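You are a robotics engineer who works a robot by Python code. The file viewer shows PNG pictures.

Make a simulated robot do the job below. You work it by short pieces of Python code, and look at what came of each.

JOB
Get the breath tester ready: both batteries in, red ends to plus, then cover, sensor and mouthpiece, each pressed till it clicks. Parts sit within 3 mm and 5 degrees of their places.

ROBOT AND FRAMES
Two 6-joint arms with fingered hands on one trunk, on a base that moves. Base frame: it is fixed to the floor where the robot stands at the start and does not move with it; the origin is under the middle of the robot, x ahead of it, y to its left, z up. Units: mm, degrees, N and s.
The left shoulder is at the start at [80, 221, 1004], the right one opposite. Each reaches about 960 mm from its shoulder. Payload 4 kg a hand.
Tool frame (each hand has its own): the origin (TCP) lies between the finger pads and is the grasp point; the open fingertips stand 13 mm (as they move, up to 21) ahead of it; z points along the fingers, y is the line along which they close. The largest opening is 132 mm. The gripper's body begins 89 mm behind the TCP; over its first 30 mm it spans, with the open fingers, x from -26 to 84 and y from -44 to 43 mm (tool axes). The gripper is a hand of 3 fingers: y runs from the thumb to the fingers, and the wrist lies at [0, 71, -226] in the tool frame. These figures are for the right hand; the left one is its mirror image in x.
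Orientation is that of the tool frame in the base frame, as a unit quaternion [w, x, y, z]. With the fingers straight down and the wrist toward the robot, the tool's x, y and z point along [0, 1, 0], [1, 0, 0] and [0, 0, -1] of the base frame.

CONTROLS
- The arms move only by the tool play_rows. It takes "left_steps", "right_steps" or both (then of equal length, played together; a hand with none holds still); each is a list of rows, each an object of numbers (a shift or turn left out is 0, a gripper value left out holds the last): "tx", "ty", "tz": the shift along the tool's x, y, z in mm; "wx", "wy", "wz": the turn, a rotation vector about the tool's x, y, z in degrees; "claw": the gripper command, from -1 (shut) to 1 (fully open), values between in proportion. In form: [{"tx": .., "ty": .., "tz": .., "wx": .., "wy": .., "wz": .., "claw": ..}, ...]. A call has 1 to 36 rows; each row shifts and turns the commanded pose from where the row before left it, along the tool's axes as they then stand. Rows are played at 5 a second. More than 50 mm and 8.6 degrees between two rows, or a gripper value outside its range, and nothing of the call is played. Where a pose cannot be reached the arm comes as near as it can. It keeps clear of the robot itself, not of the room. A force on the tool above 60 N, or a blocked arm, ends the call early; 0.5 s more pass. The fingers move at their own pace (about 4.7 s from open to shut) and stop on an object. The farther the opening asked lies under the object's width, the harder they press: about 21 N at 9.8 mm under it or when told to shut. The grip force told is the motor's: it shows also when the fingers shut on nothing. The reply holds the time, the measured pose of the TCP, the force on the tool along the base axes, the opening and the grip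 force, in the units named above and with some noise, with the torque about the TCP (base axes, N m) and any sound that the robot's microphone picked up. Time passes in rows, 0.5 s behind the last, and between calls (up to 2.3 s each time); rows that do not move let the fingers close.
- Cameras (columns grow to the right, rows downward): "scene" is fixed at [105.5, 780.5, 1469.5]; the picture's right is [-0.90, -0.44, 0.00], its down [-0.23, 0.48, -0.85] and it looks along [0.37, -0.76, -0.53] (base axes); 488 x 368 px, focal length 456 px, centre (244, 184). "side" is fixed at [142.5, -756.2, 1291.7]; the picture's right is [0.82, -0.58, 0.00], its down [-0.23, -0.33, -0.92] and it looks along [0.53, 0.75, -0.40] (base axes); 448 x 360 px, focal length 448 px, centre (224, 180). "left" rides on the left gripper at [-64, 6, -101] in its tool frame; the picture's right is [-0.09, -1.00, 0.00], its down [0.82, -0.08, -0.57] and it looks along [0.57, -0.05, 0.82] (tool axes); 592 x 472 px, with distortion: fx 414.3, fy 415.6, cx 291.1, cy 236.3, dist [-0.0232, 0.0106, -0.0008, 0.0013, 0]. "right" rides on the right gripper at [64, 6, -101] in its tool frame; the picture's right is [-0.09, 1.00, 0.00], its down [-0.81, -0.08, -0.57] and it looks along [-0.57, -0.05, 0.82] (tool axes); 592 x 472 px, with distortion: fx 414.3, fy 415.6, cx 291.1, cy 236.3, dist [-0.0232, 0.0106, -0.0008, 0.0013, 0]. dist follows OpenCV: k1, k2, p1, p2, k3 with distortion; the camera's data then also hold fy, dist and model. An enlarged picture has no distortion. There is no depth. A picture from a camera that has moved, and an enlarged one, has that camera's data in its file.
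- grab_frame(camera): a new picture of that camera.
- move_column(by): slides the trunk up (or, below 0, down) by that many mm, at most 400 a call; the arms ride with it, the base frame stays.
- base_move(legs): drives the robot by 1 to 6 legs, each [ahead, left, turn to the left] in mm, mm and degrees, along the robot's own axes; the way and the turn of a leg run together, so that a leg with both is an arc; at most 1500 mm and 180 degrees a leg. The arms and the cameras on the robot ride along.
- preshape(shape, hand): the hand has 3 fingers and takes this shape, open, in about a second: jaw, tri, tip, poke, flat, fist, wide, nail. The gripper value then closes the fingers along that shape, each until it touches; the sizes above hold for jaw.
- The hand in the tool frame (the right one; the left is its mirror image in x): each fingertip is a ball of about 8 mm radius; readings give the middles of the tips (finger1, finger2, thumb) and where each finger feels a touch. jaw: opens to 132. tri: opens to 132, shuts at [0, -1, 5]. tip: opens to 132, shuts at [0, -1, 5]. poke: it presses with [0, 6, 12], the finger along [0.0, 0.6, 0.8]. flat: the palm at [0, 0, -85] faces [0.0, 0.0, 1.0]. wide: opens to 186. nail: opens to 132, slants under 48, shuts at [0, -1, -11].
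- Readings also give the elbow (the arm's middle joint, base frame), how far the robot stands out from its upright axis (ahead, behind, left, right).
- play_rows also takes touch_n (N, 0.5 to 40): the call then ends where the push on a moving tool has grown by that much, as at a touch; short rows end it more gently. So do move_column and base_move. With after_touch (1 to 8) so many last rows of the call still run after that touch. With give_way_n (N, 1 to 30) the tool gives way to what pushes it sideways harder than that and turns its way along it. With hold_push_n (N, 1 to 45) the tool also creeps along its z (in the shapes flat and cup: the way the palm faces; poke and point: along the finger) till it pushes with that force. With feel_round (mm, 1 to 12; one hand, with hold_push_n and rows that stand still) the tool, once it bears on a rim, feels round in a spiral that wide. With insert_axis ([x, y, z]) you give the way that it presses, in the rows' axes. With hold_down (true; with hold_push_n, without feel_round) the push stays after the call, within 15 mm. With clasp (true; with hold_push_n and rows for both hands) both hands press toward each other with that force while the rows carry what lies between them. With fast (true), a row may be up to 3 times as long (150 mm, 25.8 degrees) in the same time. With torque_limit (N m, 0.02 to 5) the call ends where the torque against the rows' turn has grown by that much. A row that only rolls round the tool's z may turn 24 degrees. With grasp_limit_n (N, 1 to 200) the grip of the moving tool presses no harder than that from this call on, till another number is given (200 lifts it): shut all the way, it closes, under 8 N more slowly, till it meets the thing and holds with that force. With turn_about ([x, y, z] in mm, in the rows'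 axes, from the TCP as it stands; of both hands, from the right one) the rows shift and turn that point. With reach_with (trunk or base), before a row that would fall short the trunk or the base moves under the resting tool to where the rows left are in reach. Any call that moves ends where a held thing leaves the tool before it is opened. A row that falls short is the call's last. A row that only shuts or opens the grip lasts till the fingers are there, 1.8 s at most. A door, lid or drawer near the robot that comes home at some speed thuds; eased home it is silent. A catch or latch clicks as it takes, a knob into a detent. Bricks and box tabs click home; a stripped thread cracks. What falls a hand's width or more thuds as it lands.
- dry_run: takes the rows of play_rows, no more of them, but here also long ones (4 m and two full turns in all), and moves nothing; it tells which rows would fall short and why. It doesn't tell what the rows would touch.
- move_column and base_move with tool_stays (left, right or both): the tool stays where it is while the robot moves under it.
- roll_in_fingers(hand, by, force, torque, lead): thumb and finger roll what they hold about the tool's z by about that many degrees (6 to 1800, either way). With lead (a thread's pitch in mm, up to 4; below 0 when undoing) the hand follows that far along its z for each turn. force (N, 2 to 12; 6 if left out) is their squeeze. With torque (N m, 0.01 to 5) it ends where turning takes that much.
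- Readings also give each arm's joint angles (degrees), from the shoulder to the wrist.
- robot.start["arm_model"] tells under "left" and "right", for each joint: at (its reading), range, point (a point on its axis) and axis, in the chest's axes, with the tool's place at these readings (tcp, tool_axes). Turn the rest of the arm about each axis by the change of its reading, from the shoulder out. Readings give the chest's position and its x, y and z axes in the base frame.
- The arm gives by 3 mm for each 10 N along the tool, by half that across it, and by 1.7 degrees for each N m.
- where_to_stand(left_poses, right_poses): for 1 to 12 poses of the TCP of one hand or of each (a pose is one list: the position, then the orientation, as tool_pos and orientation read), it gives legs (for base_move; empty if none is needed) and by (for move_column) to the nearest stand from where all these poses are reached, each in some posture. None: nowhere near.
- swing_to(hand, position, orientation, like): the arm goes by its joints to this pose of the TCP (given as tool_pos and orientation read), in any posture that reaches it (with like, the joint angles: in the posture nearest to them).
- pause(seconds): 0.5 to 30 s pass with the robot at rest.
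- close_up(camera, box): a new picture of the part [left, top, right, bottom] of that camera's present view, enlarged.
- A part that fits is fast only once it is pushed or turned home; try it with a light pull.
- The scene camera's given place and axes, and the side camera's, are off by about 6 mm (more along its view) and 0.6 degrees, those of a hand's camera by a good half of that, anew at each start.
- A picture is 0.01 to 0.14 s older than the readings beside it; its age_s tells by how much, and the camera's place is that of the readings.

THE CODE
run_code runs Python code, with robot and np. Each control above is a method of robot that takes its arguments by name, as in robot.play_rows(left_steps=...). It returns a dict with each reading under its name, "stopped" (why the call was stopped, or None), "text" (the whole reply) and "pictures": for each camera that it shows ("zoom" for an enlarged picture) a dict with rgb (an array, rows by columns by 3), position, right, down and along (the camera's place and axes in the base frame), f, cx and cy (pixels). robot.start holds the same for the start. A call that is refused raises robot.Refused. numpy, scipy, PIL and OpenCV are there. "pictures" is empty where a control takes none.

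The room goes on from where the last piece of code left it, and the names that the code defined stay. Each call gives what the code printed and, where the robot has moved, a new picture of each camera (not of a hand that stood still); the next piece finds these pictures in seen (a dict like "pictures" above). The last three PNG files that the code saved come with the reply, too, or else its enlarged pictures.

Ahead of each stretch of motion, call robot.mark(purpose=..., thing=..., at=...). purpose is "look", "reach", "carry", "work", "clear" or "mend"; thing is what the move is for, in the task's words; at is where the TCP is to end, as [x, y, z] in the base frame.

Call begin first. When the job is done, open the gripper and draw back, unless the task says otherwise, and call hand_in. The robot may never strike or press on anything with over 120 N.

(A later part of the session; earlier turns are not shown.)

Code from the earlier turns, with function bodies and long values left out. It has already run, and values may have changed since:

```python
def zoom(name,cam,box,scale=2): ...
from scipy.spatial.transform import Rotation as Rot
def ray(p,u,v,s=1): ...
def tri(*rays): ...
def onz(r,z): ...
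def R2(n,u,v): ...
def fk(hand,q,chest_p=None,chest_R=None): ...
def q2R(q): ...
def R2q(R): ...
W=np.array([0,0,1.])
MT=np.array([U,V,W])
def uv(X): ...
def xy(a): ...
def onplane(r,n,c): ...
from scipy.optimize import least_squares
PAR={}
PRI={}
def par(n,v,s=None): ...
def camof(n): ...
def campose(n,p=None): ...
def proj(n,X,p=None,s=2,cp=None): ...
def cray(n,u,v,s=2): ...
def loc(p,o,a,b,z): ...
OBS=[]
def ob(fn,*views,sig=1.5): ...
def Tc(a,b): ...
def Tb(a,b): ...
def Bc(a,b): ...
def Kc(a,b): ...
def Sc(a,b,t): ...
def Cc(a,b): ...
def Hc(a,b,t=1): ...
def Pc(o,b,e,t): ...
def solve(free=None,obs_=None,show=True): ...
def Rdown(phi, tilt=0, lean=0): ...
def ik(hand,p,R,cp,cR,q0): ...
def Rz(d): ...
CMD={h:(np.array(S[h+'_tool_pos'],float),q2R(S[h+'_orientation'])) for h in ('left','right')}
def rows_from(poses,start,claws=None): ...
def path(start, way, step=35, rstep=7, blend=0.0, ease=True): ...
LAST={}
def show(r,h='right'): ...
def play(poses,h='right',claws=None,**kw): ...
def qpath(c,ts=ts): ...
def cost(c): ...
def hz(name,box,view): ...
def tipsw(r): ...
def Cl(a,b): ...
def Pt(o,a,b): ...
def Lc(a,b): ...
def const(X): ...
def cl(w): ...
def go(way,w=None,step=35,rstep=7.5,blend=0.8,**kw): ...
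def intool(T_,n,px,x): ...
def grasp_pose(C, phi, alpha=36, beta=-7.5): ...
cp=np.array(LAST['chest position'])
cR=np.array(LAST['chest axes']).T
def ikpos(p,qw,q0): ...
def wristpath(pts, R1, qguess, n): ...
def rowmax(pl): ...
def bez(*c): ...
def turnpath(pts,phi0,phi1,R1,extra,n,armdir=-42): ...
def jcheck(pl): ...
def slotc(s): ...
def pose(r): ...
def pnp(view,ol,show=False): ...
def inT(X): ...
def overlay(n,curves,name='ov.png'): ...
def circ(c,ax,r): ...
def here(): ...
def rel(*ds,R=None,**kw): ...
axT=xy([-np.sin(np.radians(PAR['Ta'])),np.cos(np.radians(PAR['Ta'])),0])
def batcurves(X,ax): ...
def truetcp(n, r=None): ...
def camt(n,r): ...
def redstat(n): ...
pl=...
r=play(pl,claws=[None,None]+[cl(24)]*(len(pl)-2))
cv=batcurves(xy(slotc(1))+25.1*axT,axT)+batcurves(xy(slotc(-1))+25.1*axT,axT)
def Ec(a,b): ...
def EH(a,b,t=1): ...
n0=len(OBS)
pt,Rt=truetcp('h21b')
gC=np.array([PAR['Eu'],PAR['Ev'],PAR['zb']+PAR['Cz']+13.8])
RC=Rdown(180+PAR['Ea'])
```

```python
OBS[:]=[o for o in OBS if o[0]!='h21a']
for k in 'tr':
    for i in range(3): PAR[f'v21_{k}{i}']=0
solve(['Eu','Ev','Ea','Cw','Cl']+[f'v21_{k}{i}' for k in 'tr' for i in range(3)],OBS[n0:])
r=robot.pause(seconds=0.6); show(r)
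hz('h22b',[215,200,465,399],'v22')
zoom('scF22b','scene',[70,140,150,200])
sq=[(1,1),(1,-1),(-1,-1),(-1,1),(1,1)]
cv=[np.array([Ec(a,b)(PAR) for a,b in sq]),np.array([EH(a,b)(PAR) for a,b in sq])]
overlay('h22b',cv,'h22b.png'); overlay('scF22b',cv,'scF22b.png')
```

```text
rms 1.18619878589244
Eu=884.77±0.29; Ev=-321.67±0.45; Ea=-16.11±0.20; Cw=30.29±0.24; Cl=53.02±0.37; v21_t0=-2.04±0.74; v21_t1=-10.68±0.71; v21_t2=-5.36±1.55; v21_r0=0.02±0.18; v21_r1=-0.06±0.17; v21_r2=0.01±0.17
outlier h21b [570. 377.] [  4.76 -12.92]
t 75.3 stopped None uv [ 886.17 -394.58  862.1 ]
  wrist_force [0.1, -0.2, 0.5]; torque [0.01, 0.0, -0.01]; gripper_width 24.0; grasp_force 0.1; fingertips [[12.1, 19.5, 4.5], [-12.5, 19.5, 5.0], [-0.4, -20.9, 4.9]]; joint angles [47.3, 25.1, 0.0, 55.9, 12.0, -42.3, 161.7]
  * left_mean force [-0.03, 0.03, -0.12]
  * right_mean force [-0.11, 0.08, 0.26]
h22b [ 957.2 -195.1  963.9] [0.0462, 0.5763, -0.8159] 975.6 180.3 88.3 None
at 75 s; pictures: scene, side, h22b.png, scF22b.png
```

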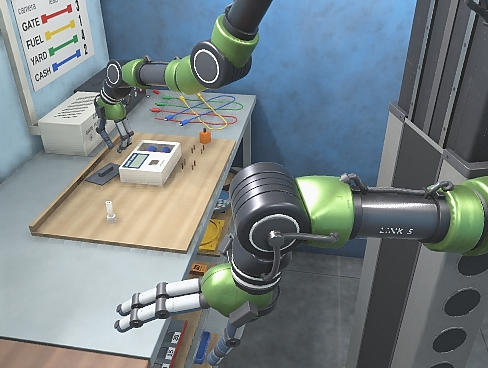

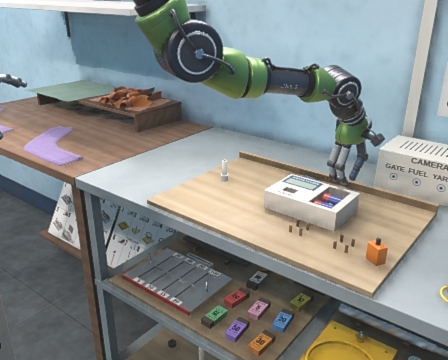

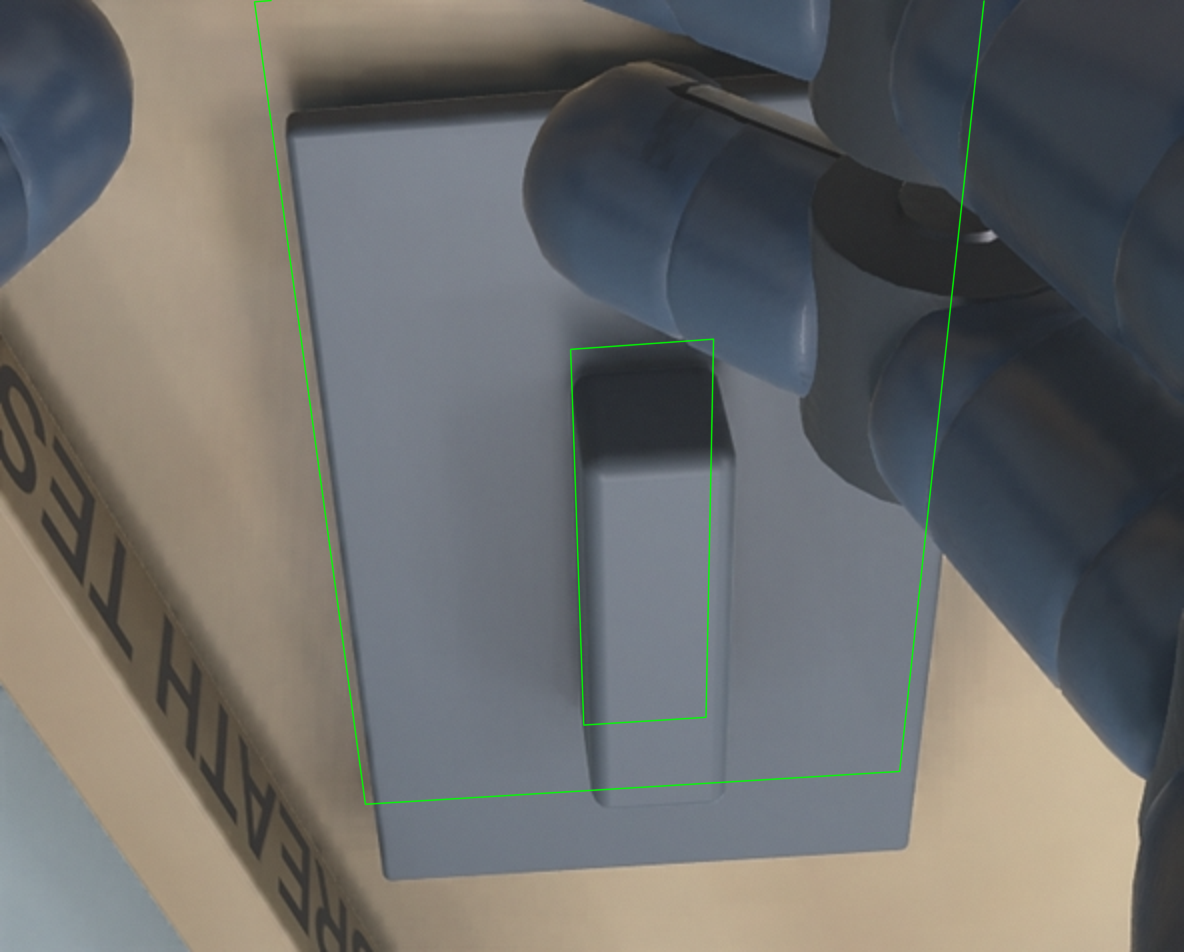

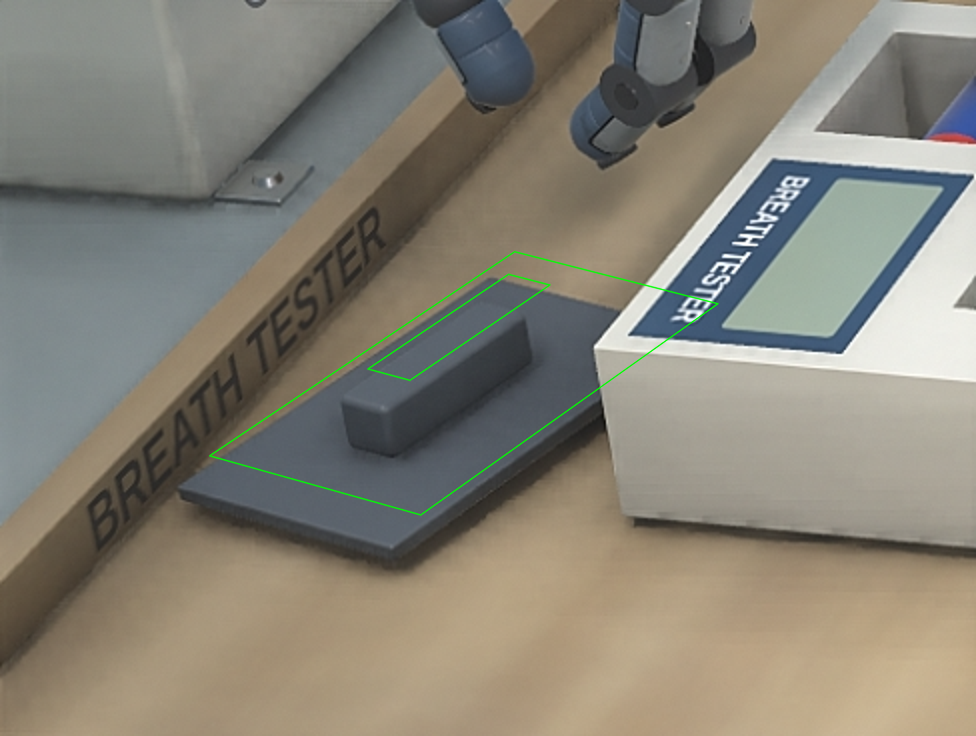

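```python
del OBS[n0:]
PAR.update(Cw=30.7,Cl=53.9)
ob(Ec(1,-1),('h22b',285,133),('scF22b',493,277),sig=2); ob(Ec(1,1),('h22b',385,882),('scF22b',177,490),sig=2); ob(Ec(-1,1),('h22b',907,851),('scF22b',395,552),sig=2)
ob(EH(1,-1),('h22b',582,468),sig=4);ob(EH(-1,-1),('h22b',736,457),sig=4);ob(EH(1,1),('h22b',595,810),sig=4);ob(EH(-1,1),('h22b',726,802),sig=4);ob(EH(1,-1,0),('h22b',570,377),sig=4)
ob(EH(1,1),('scF22b',340,401),sig=2.5);ob(EH(-1,1),('scF22b',384,412),sig=2.5);ob(EH(-1,-1),('scF22b',526,314),sig=2.5)
for i in range(3): PRI[f'v22_t{i}']=(0,1.2); PRI[f'v22_r{i}']=(0,.2)
solve(['Eu','Ev','Ea','Cw','Cl','Hw']+[f'v22_{k}{i}' for k in 'tr' for i in range(3)],OBS[n0:])
pt,Rt=truetcp('h22b'); print(uv(pt),here())
gC=np.array([PAR['Eu'],PAR['Ev'],PAR['zb']+PAR['Cz']+13.8]); print(gC)
for dphi,lean,tilt in [(0,0,0),(4,0,0),(6,0,0),(0,4,0),(0,-4,0),(4,0,5),(4,0,-5)]:
    print(dphi,lean,tilt,[ik('right',xy(gC+[0,0,dz]),Rdown(180+PAR['Ea']+dphi,tilt,lean),cp,cR,LAST['right_joint angles'])[0][6].round(1) for dz in (0,30)])
```

```text
rms 0.5722675264793745
Eu=884.65±0.29; Ev=-307.43±0.38; Ea=-15.98±0.20; Cw=30.84±0.19; Cl=54.04±0.26; Hw=6.74±0.16; v22_t0=1.84±0.73; v22_t1=-0.64±0.60; v22_t2=-1.10±0.96; v22_r0=-0.01±0.15; v22_r1=0.16±0.17; v22_r2=-0.05±0.17
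[ 884.5  -395.14  863.1 ] [ 886.19 -394.3   864.15]
[ 884.65 -307.43  834.15]
0 0 0 [np.float64(175.4), np.float64(175.8)]
4 0 0 [np.float64(168.2), np.float64(169.4)]
6 0 0 [np.float64(164.7), np.float64(166.2)]
0 4 0 [np.float64(179.5), np.float64(179.0)]
0 -4 0 [np.float64(171.3), np.float64(172.7)]
4 0 5 [np.float64(166.4), np.float64(167.9)]
4 0 -5 [np.float64(169.6), np.float64(170.5)]
at 75 s; pictures: none, as the robot has not moved
```

```python
RC=Rdown(180+PAR['Ea']+5.5)
robot.mark(purpose='reach',thing='cover',at=list(map(float,xy(gC))))
off=np.array([1.0,0.3,0.6])
r=go([(gC+off+[0,-6,27],RC),(gC+off+[0,0,18],RC)],step=20,blend=0.5)
hz('h23a',[100,0,480,303],'v23')
print([(a,b,proj('h23a',EH(a,b)(PAR))[0],proj('h23a',Ec(a,b)(PAR))[0]) for a in (1,-1) for b in (-1,1)])
```

```text
t 77.0 stopped None uv [ 886.51 -308.62  852.9 ]
  wrist_force [-0.5, 0.2, 0.6]; torque [-0.01, 0.01, 0.03]; gripper_width 24.0; grasp_force 0.1; fingertips [[12.1, 19.5, 4.5], [-12.5, 19.5, 5.0], [-0.4, -20.9, 4.9]]; joint angles [38.9, 18.9, 0.0, 63.7, 8.6, -43.6, 166.6]
  * right joints allow a turn about the tool's z of [0.0, -90.0]
h23a [ 938.5 -111.3  953. ] [-0.0083, 0.5758, -0.8176] 639.9 298.5 369.8 None
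[(1, -1, array([517.63, 361.75]), array([235.8 , -22.16])), (1, 1, array([533.84, 787.  ]), array([366.13, 900.68])), (-1, -1, array([663.97, 360.95]), array([939.21, -24.51])), (-1, 1, array([651.99, 786.06]), array([819.33, 896.81]))]
at 77 s; pictures: scene, right, side, h23a.png
```

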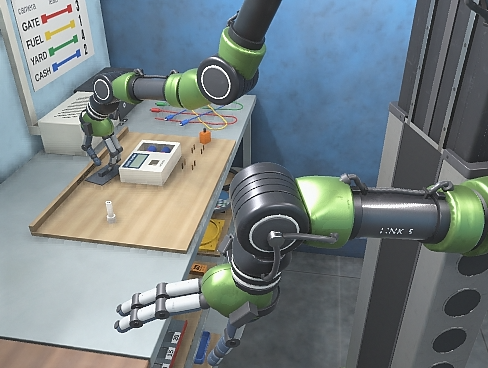

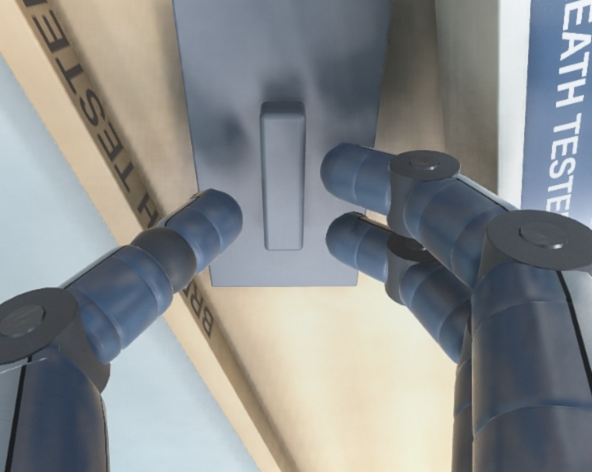

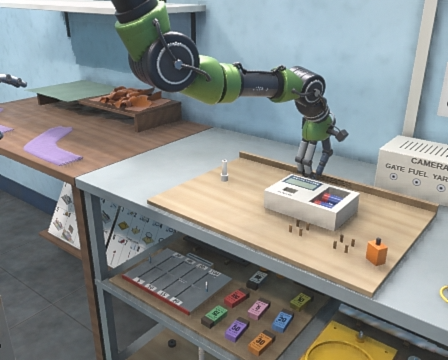

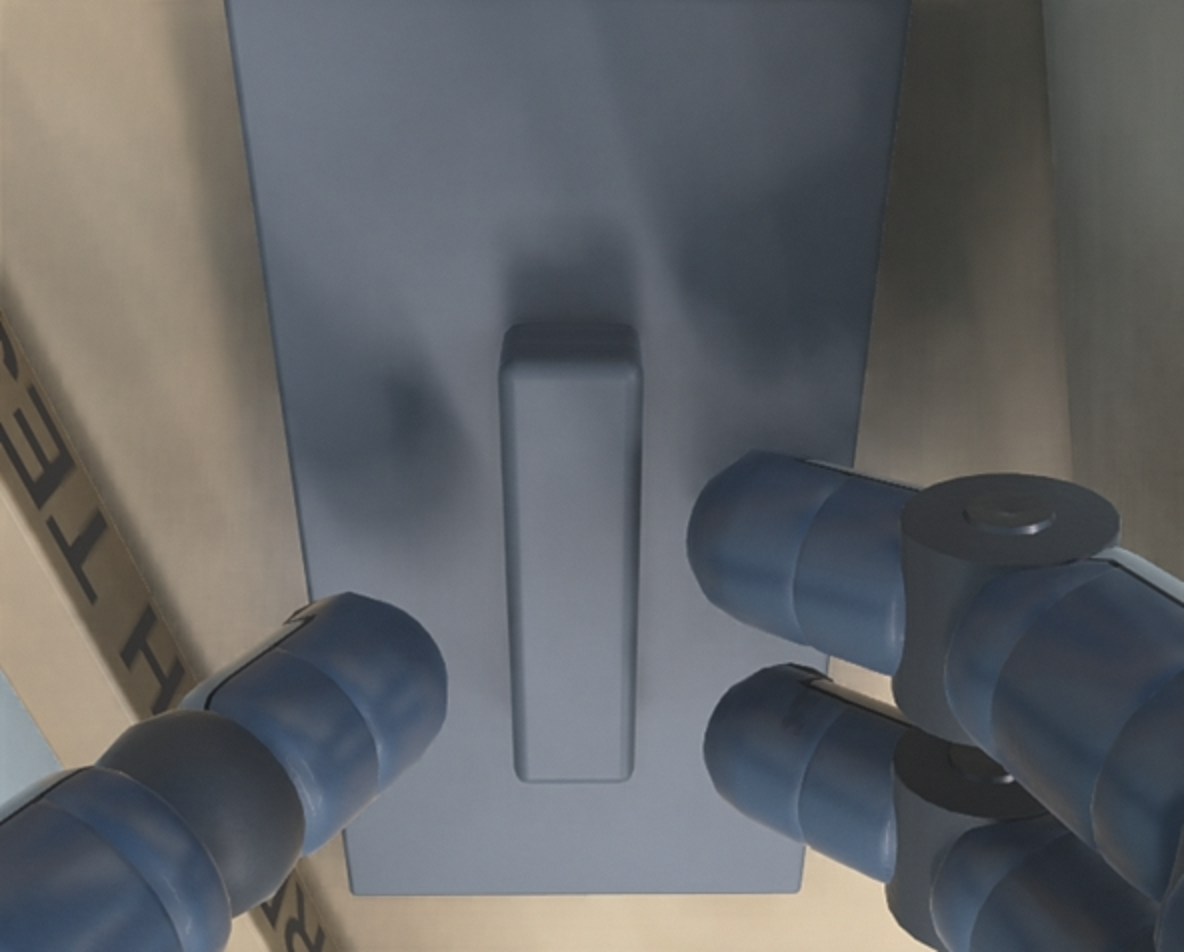

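```python
pnp('v23',[(EH(1,-1),'h23a',498,364),(EH(-1,-1),'h23a',644,364),(EH(1,1),'h23a',514,785),(EH(-1,1),'h23a',635,784),(Ec(1,1),'h23a',350,896),(Ec(-1,1),'h23a',801,894)])
pt,Rt=truetcp('h23a'); d=gC-uv(pt); print(d)
assert np.abs(d[:2]).max()<3
r=rel([d[0],d[1],d[2]-0.3],step=4,touch_n=2.5)
r=play([CMD['right']]*2,claws=[-1,-1],grasp_limit_n=14)
hz('h24a',[100,0,480,303],'v24'); G24=dict(r)
zoom('scF24','scene',[70,140,150,200])
```

```text
rms 0.6245734970449873
v23_t0=1.47±0.42; v23_t1=-0.19±0.46; v23_t2=-1.16±0.39; v23_r0=-0.15±0.17; v23_r1=0.24±0.16; v23_r2=-0.17±0.14
[ -0.06   0.3  -18.26]
t 78.9 stopped None uv [ 886.8 -306.2  834.8]
  wrist_force [0.6, 0.7, 2.1]; torque [0.04, 0.0, 0.0]; gripper_width 24.4; grasp_force 0.0; fingertips [[12.1, 19.5, 4.5], [-12.5, 19.5, 5.0], [-0.4, -20.9, 4.9]]; joint angles [38.9, 19.9, 0.0, 59.1, 9.3, -39.8, 165.9]
  * right_touch [None, None, [1.7, -22.6, 15.3]]
  * right joints allow a turn about the tool's z of [0.0, -80.0]
t 80.4 stopped None uv [ 886.96 -306.04  833.  ]
  wrist_force [-1.2, 0.5, 2.3]; torque [0.03, 0.07, 0.02]; gripper_width 12.0; grasp_force 14.1; fingertips [[11.9, 14.6, 3.7], [-11.9, 13.3, 5.5], [0.1, -12.4, 2.6]]; joint angles [38.9, 19.9, 0.0, 59.0, 9.3, -40.0, 165.8]
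  * left_mean force [0.02, 0.0, 0.02]
  * right_mean force [-0.14, 0.21, 2.66]
  * right_touch [[12.5, 10.2, 4.5], [-11.0, 7.9, 7.1], [-1.0, -5.5, 3.5]]
  * right joints allow a turn about the tool's z of [0.0, -80.0]
h24a [ 938.  -110.7  935.2] [-0.0099, 0.5771, -0.8166] 639.9 298.5 369.8 None
at 80 s; pictures: scene, right, side, h24a.png, scF24.png
```

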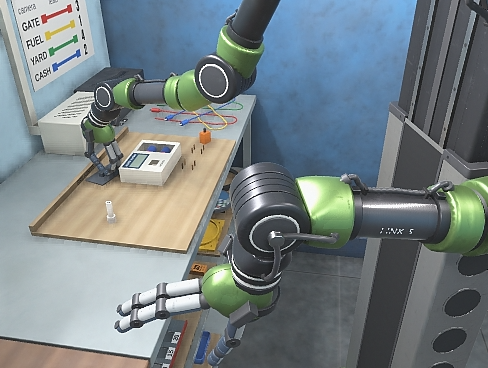

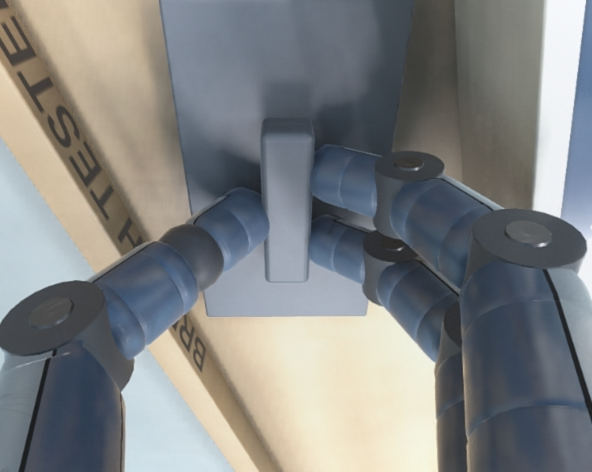

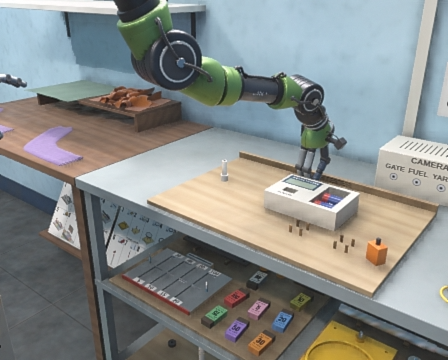

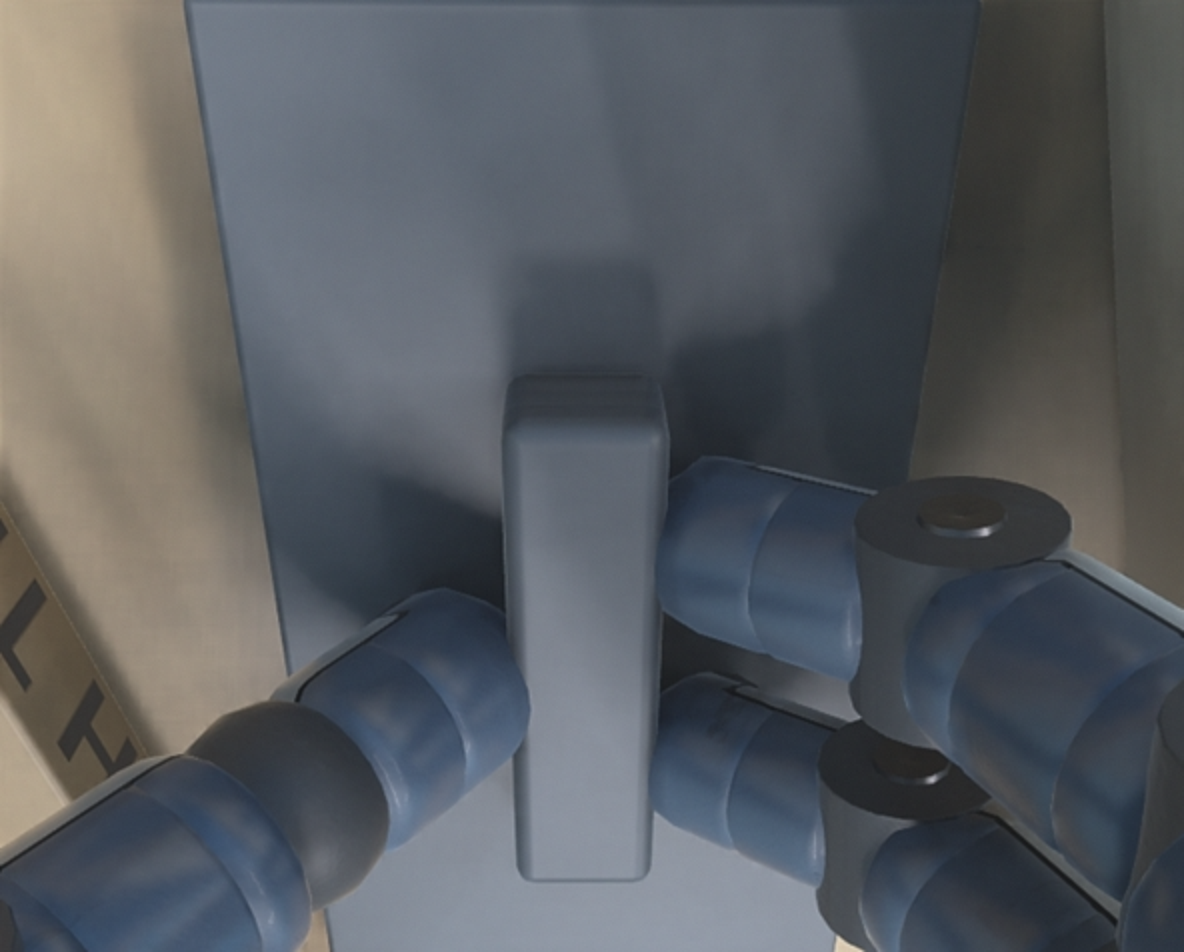

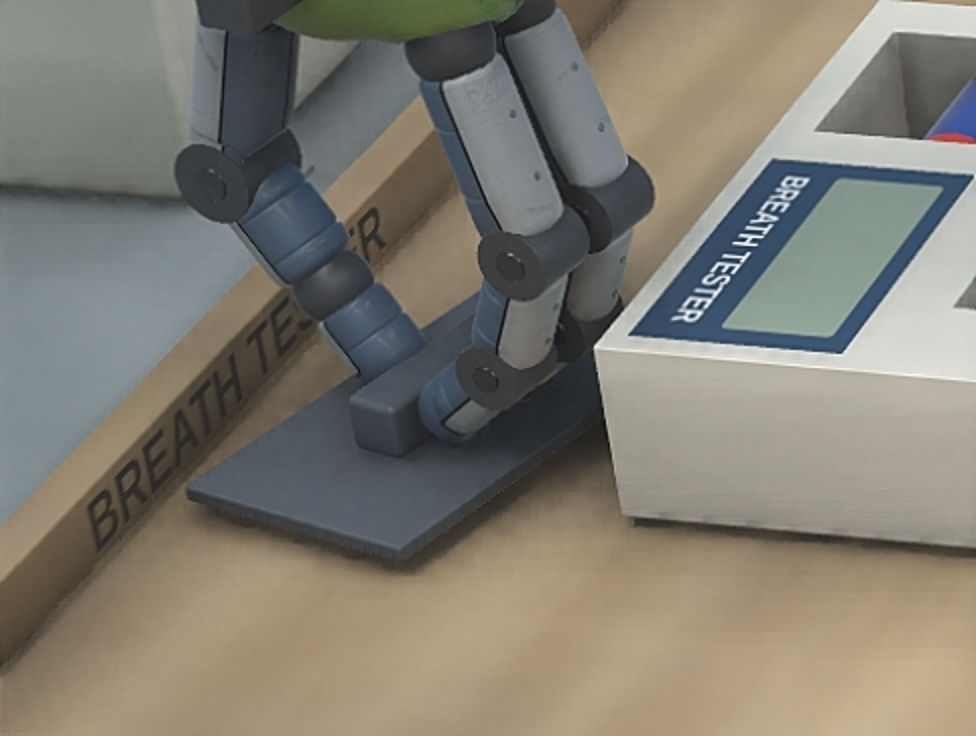

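```python
BC=uv(loc(PAR,'T',0,PAR['Bv'],PAR['zb']+PAR['Th'])); print(BC)
robot.mark(purpose='carry',thing='cover',at=list(map(float,xy(BC+[0,0,17]))))
r=rel([0,0,30],step=9); G25=dict(r)
hz('h25a',[80,0,510,343],'v25')
zoom('scF25','scene',[65,132,145,192])
```

```text
[ 768.33 -407.82  859.25]
t 82.5 stopped None uv [ 885.69 -306.82  864.2 ]
  wrist_force [-0.3, 0.2, -0.9]; torque [-0.02, 0.02, 0.05]; gripper_width 11.9; grasp_force 14.0; fingertips [[12.6, 15.4, 5.4], [-11.9, 13.3, 5.5], [0.1, -12.4, 2.6]]; joint angles [38.9, 18.4, 0.0, 66.4, 8.3, -45.6, 167.2]
  * right_touch [[11.9, 9.3, 4.1], [-11.3, 7.4, 5.4], [-1.6, -6.1, 4.6]]
  * right joints allow a turn about the tool's z of [0.0, -100.0]
h25a [ 938.4 -111.3  964.2] [-0.0086, 0.5756, -0.8177] 565.1 291.3 327.0 None
at 83 s; pictures: scene, right, side, h25a.png, scF25.png
```

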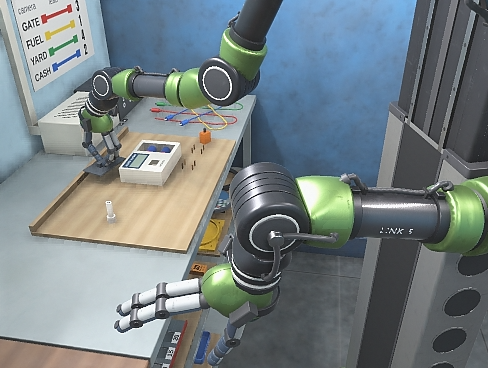

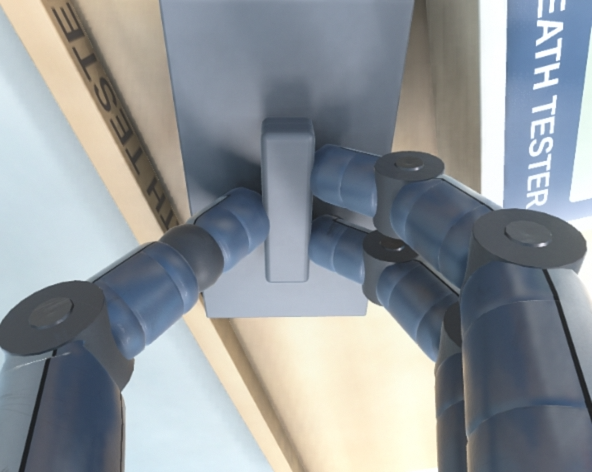

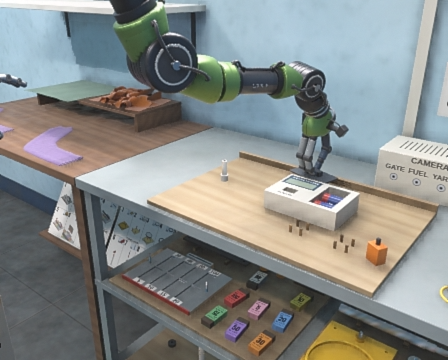

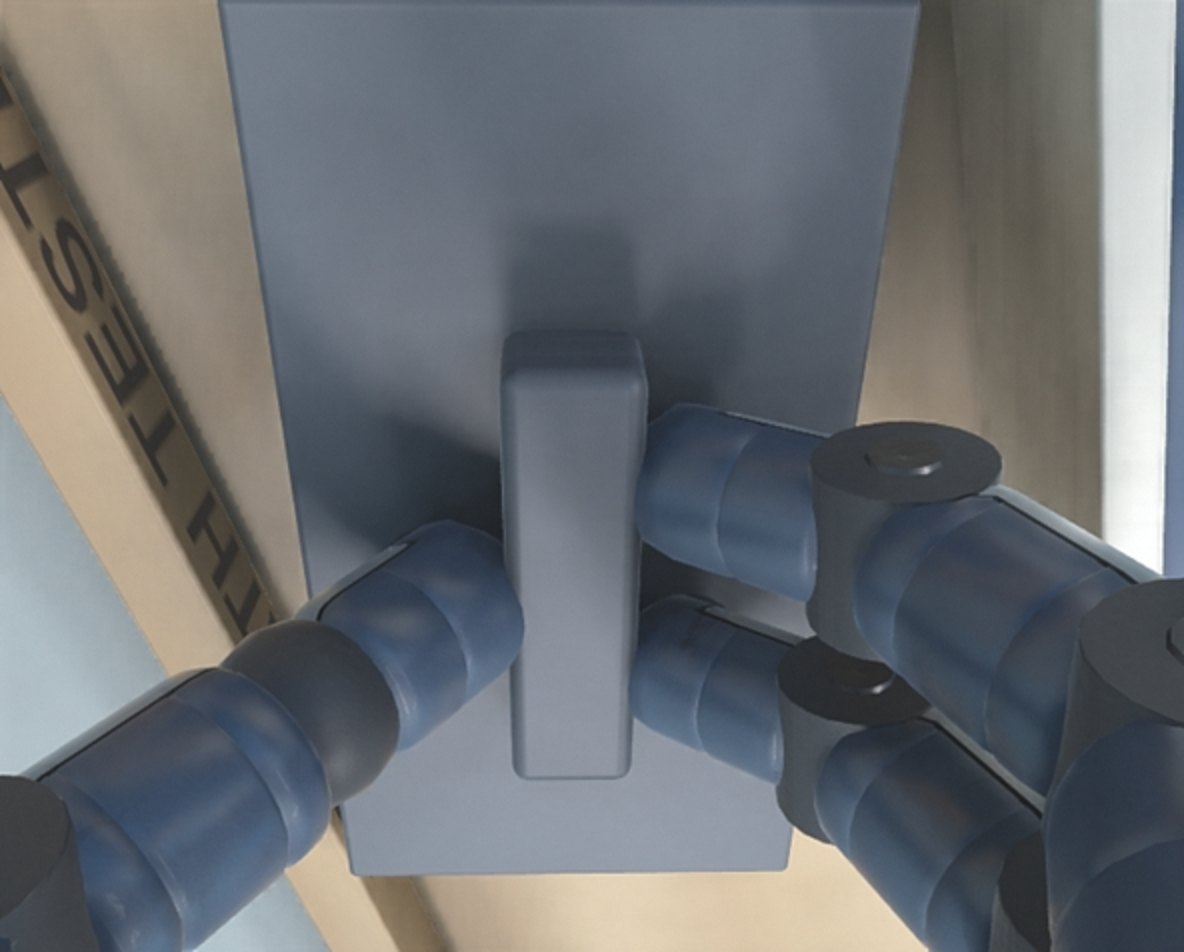

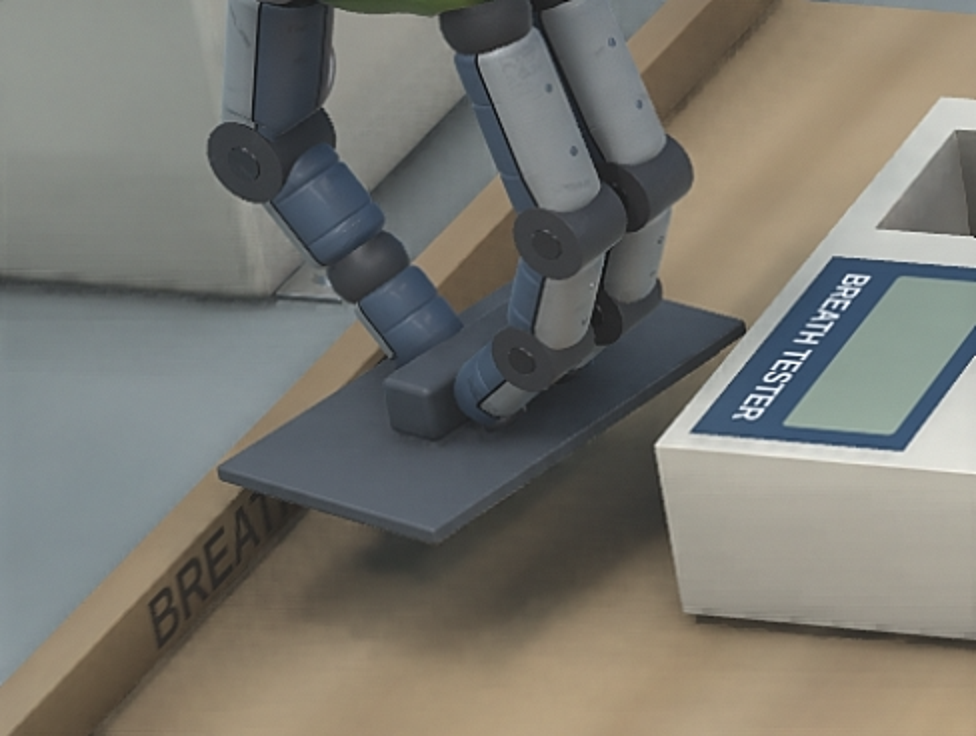

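```python
def fitpose(items,p0,R0,sp=5,sr=3):
    # items: (picture, local point, u, v, sigma)
    cps={n:campose(n) for n in {i[0] for i in items}}
    def f(x):
        R=Rot.from_rotvec(np.radians(x[3:])).as_matrix()@R0
        return np.concatenate([(proj(n,p0+x[:3]+R@np.array(l,float),cp=cps[n])[0]-[u,v])/s for n,l,u,v,s in items]+[x[:3]/sp,x[3:]/sr])
    s=least_squares(f,np.zeros(6)); print('res',s.fun[:-6].round(1),'sd',np.sqrt(np.diag(np.linalg.inv(s.jac.T@s.jac))))
    return p0+s.x[:3],Rot.from_rotvec(np.radians(s.x[3:])).as_matrix()@R0
cw,cl_,hw,hl,hh=30.8,54.0,6.6,24.6,13.75
pC,RCv=fitpose([('h25a',[cw,-cl_,0],217,2,2.5),('h25a',[-cw,-cl_,0],921,2,2.5),('h25a',[cw,cl_,0],351,877,2),('h25a',[-cw,cl_,0],786,872,2),
  ('h25a',[hw,-hl,hh],500,374,4),('h25a',[-hw,-hl,hh],648,374,4),('h25a',[hw,hl,hh],512,782,4),('h25a',[-hw,hl,hh],632,780,4)],xy(gC+[0,0,16]),Rz(16.3+PAR['Ea']))
pt,Rt=truetcp('h25a'); inCp=Rt.T@(pC-pt); inCR=Rt.T@RCv
print(inCp,Rot.from_matrix(MT@RCv).as_euler('xyz',degrees=True),Rot.from_matrix(MT@Rt@Rdown(0).T@MT.T).as_euler('xyz',degrees=True))
Rgoal=Rz(16.3+90+PAR['Ta'])@inCR.T
hovC=uv(xy(BC+[0,0,7.6+5])-Rgoal@inCp); print(hovC,uv(Rgoal[:,2]),uv(Rgoal[:,1]))
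a0=here()
pl=turnpath(bez(a0,a0+[3,0,50],hovC+[25,20,22],hovC),169.5,274.5,Rgoal,0,17); Q=jcheck(pl)
for p,R in pl:
    g=np.array([[a*cw,b*cl_,-7.6] for a in np.linspace(-1,1,9) for b in np.linspace(-1,1,13)])
    pts=(p+R@inCp+g@(R@inCR).T)@MT.T
    print(round(np.linalg.norm(np.maximum(0,np.maximum([709,-451,0]-pts,pts-[829,-275,860])),axis=1).min()),end=' ')
print(robot.dry_run(right_steps=rows_from(pl,CMD['right']))['text'])
```

```text
res [ 0.6 -1.7 -0.9 -0.   0.8  0.3 -0.1 -0.   0.5  1.2 -0.9  1.1  1.   0.1 -0.9  0.2] sd [0.11 0.13 0.28 0.27 0.42 0.12]
[ 0.23  1.14 15.01] [  0.38  -0.86 -16.44] [ -0.18  -0.32 169.38]
[ 767.93 -406.39  886.83] [ 0.   -0.02 -1.  ] [ 0.09 -1.    0.02]
joints min [  39.   18.    0.   56.   11. -110.   49.] max [ 58.  27.   0.  71.  39. -47. 162.] err 0.0 rows 17 [13.3  6.6]
13 17 20 11 11 14 17 19 19 19 19 17 15 13 10 6 4 every row is in reach
right fingertips at the last pose, as now bent (base frame): [[869.0, -184.0, 882.0], [846.0, -191.0, 882.0], [848.0, -163.0, 883.0]]
at 83 s; pictures: scene, side
```

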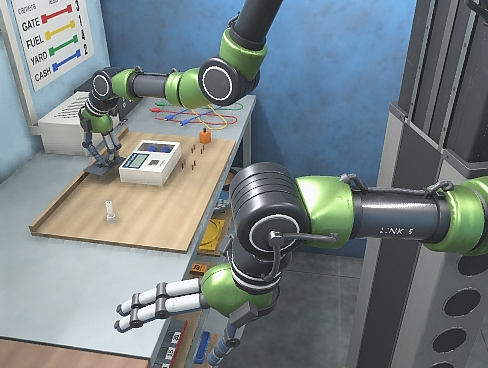

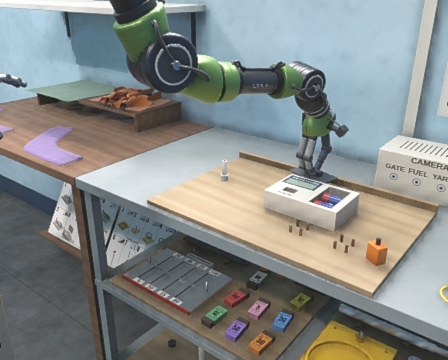

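```python
Rgoal=Rdown(275.1); hovC=hovC+[0,0,0.5]
pl=turnpath(bez(a0,a0+[3,0,52],hovC+[25,20,22],hovC),169.5,275.1,Rgoal,0,16); Q=jcheck(pl)
r=play(pl); G26=dict(r)
hz('h26a',[0,0,592,472],'v26')
zoom('scF26','scene',[118,122,193,178])
zoom('siF26','side',[292,160,367,220])
print(proj('h26a',[f(PAR) for f in (Tc(-1,-1),Tc(1,-1),Lc(-1,-1),Lc(1,-1),Kc(1,-1),Kc(-1,-1))]))
```

```text
joints min [  39.   18.    0.   55.   12. -111.   49.] max [ 59.  28.   0.  71.  40. -47. 162.] err 0.0 rows 16 [14.2  7. ]
t 86.3 stopped None uv [ 766.45 -407.81  886.3 ]
  wrist_force [0.9, -0.2, -1.2]; torque [-0.01, 0.06, -0.02]; gripper_width 11.9; grasp_force 13.9; fingertips [[12.6, 15.4, 5.4], [-11.9, 13.3, 5.5], [0.1, -12.4, 2.6]]; joint angles [58.9, 28.1, 0.0, 55.3, 29.1, -111.3, 49.1]
  * right_touch [[11.4, 8.8, 3.8], [-11.8, 7.3, 5.4], [-1.3, -5.2, 4.2]]
  * right joints allow a turn about the tool's z of [120.0, -10.0]
h26a [ 914.5 -159.3  988.2] [-0.5568, -0.16, -0.815] 408.9 292.0 237.7 None
[[763.74 605.14]
 [883.34 -61.54]
 [307.44 332.74]
 [235.35 -12.27]
 [165.05 413.66]
 [199.87 516.21]]
at 86 s; pictures: scene, right, side, h26a.png, scF26.png, siF26.png
```

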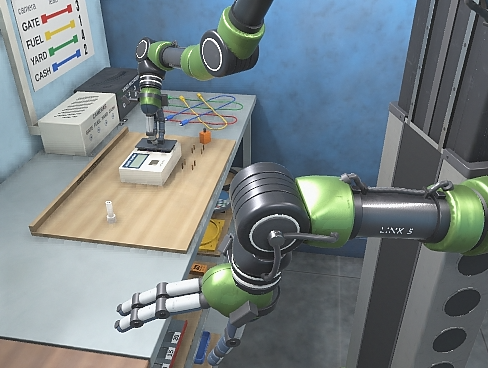

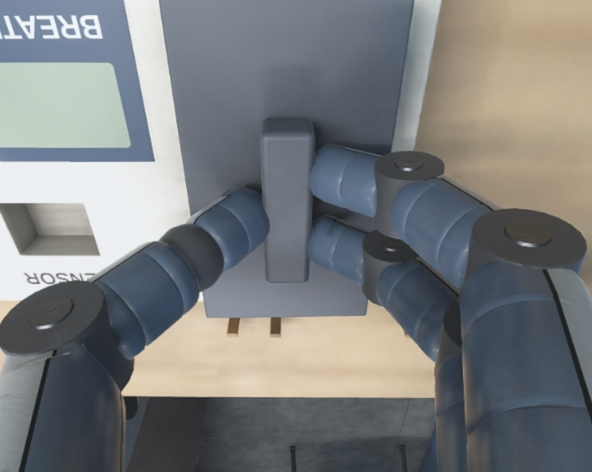

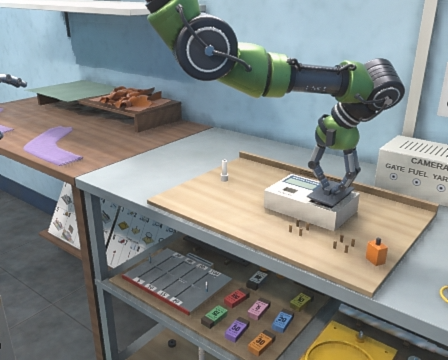

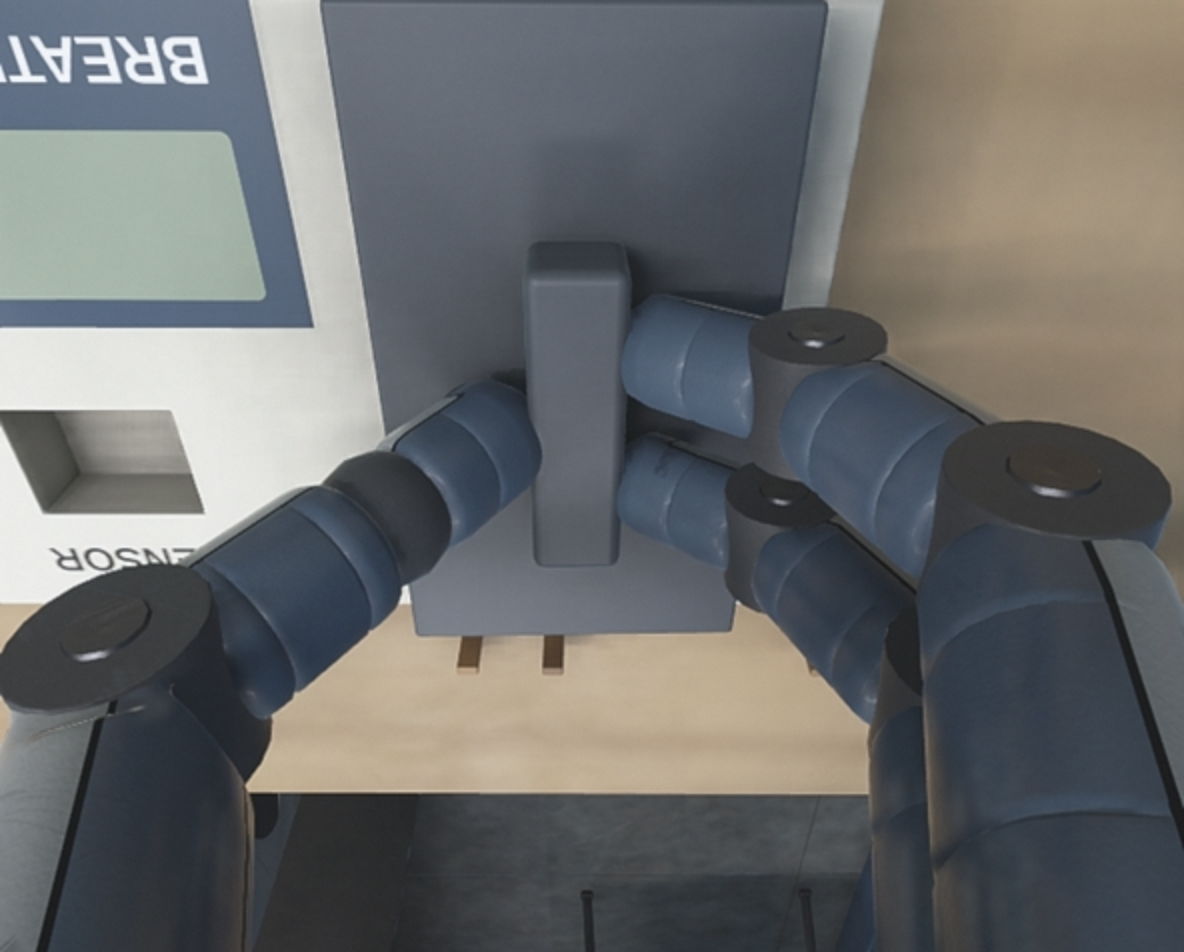

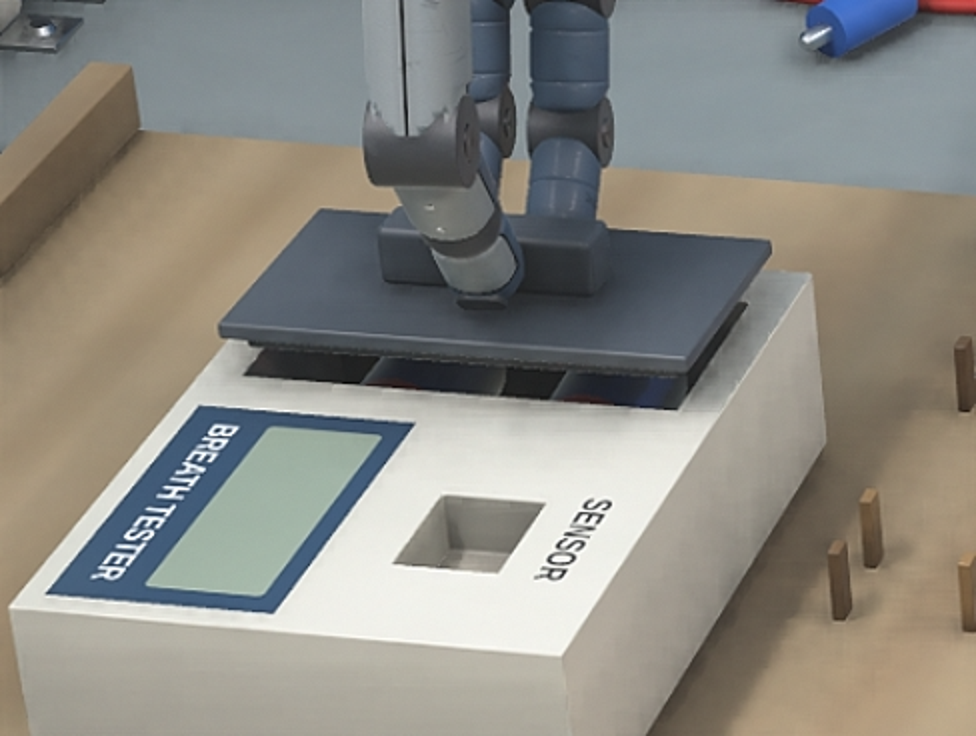

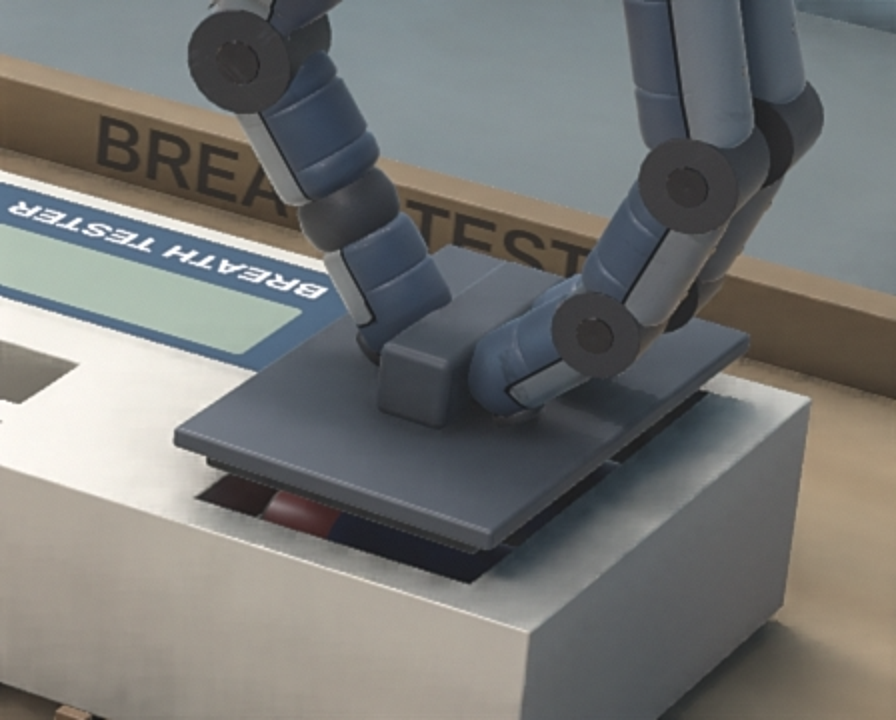

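```python
pnp('v26',[(Lc(-1,-1),'h26a',314,327),(Kc(1,-1),'h26a',171,410),(Kc(-1,-1),'h26a',205,514),(Kc(-1,1),'h26a',43,514),(Pt('A',-1,1),'h26a',468,671),(Pt('A',-1,-1),'h26a',553,671)])
# cover local: +y is bench -u, +x is bench +v
items=[('h26a',[cw,-cl_,0],320,1,2),('h26a',[-cw,-cl_,0],829,1,2),('h26a',[cw,cl_,0],416,636,1.5),('h26a',[-cw,cl_,0],731,632,1.5),
 ('scF26',[cw,-cl_,0],217,323,1.5),('scF26',[-cw,-cl_,0],319,208,1.5),('scF26',[cw,cl_,0],686,361,1.5),('scF26',[-cw,cl_,0],772,240,1.5),
 ('siF26',[cw,cl_,0],173,430,1.5),('siF26',[-cw,cl_,0],491,535,1.5),('siF26',[-cw,-cl_,0],752,335,1.5)]
RT90=Rz(16.3+90+PAR['Ta'])
for it in (items,items[:4],items[4:]):
    pC,RCv=fitpose(it,xy(BC+[0,0,12]),RT90)
    print(inT(pC),uv(np.degrees(Rot.from_matrix(RCv@RT90.T).as_rotvec())))
print('lip',inT(onz(cray('siF26',206,465),pC[2]-7.6)),inT(onz(cray('siF26',476,553),pC[2]-7.6)))
print('check',proj('siF26',[Bc(-1,1)(PAR),Bc(-1,-1)(PAR),Tc(-1,-1)(PAR)]),proj('scF26',[Bc(1,1)(PAR),Bc(-1,1)(PAR)]))
```

```text
rms 0.40471278864716853
v26_t0=-1.27±0.53; v26_t1=0.70±0.52; v26_t2=0.57±0.54; v26_r0=0.04±0.15; v26_r1=0.01±0.15; v26_r2=0.00±0.15
res [-0.9 -2.5  0.8 -0.5  0.1  0.7  0.   0.9 -0.3  0.6  0.3 -0.2  1.5 -0.9  1.4  0.4 -0.3  0.6 -0.2  0.7 -0.6 -0.3] sd [0.1  0.1  0.12 0.21 0.13 0.09]
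[-0.92 -1.33 13.44] [ 1.17  0.35 -0.32]
res [-0.3 -0.9 -0.2  0.8  0.8  0.1 -0.2  0.1] sd [0.15 0.14 0.36 0.54 0.38 0.14]
[-1.26 -1.34 12.88] [ 1.22  0.29 -0.25]
res [-1.1  0.7 -0.1 -0.3  0.4 -0.7  0.7  0.3  0.   0.1 -0.2  0.1  0.3 -0.2] sd [0.16 0.15 0.14 0.25 0.14 0.15]
[-0.64 -1.37 13.4 ] [ 1.08  0.41 -0.47]
lip [-47.19  26.4    5.8 ] [-48.8  -26.86   5.8 ]
check [[195.03 498.74]
 [468.87 584.55]
 [529.56 632.15]] [[243.55 375.54]
 [676.9  410.28]]
at 86 s; pictures: none, as the robot has not moved
```

```python
pC,RCv=fitpose(items,xy(BC+[0,0,12]),RT90)
def corrected(pobj,Robj,pgoal,Rgoal_,tcp):
    dR=Rgoal_@Robj.T; p,R=CMD['right']
    return p+(pgoal+dR@(tcp-pobj)-tcp),dR@R
pt,Rt=truetcp('h26a')
g=corrected(pC,RCv,xy(BC+[0,0,10]),RT90,pt); print(uv(g[0])-here())
r=go([(uv(g[0]),g[1])],step=2)
hz('h27a',[0,0,592,472],'v27')
zoom('scF27','scene',[118,122,193,178])
zoom('siF27','side',[292,160,367,220])
```

```text
res [-0.9 -2.5  0.8 -0.5  0.1  0.7  0.   0.9 -0.3  0.6  0.3 -0.2  1.5 -0.9  1.4  0.4 -0.3  0.6 -0.2  0.7 -0.6 -0.3] sd [0.1  0.1  0.12 0.21 0.13 0.09]
[ 0.84  1.61 -3.47]
t 87.5 stopped None uv [ 769.9  -405.27  883.7 ]
  wrist_force [-0.1, 0.0, -0.7]; torque [0.02, -0.01, 0.0]; gripper_width 11.9; grasp_force 14.2; fingertips [[12.6, 15.4, 5.4], [-11.9, 13.3, 5.5], [0.1, -12.4, 2.6]]; joint angles [58.2, 27.6, 0.0, 55.7, 28.5, -110.3, 48.9]
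  * right_touch [[11.7, 8.9, 3.5], [-10.5, 6.5, 4.6], [-2.0, -6.3, 3.6]]
  * right joints allow a turn about the tool's z of [120.0, -10.0]
h27a [ 913.9 -151.9  984.9] [-0.5483, -0.1774, -0.8173] 408.9 292.0 237.7 None
at 87 s; pictures: scene, right, side, h27a.png, scF27.png, siF27.png
```

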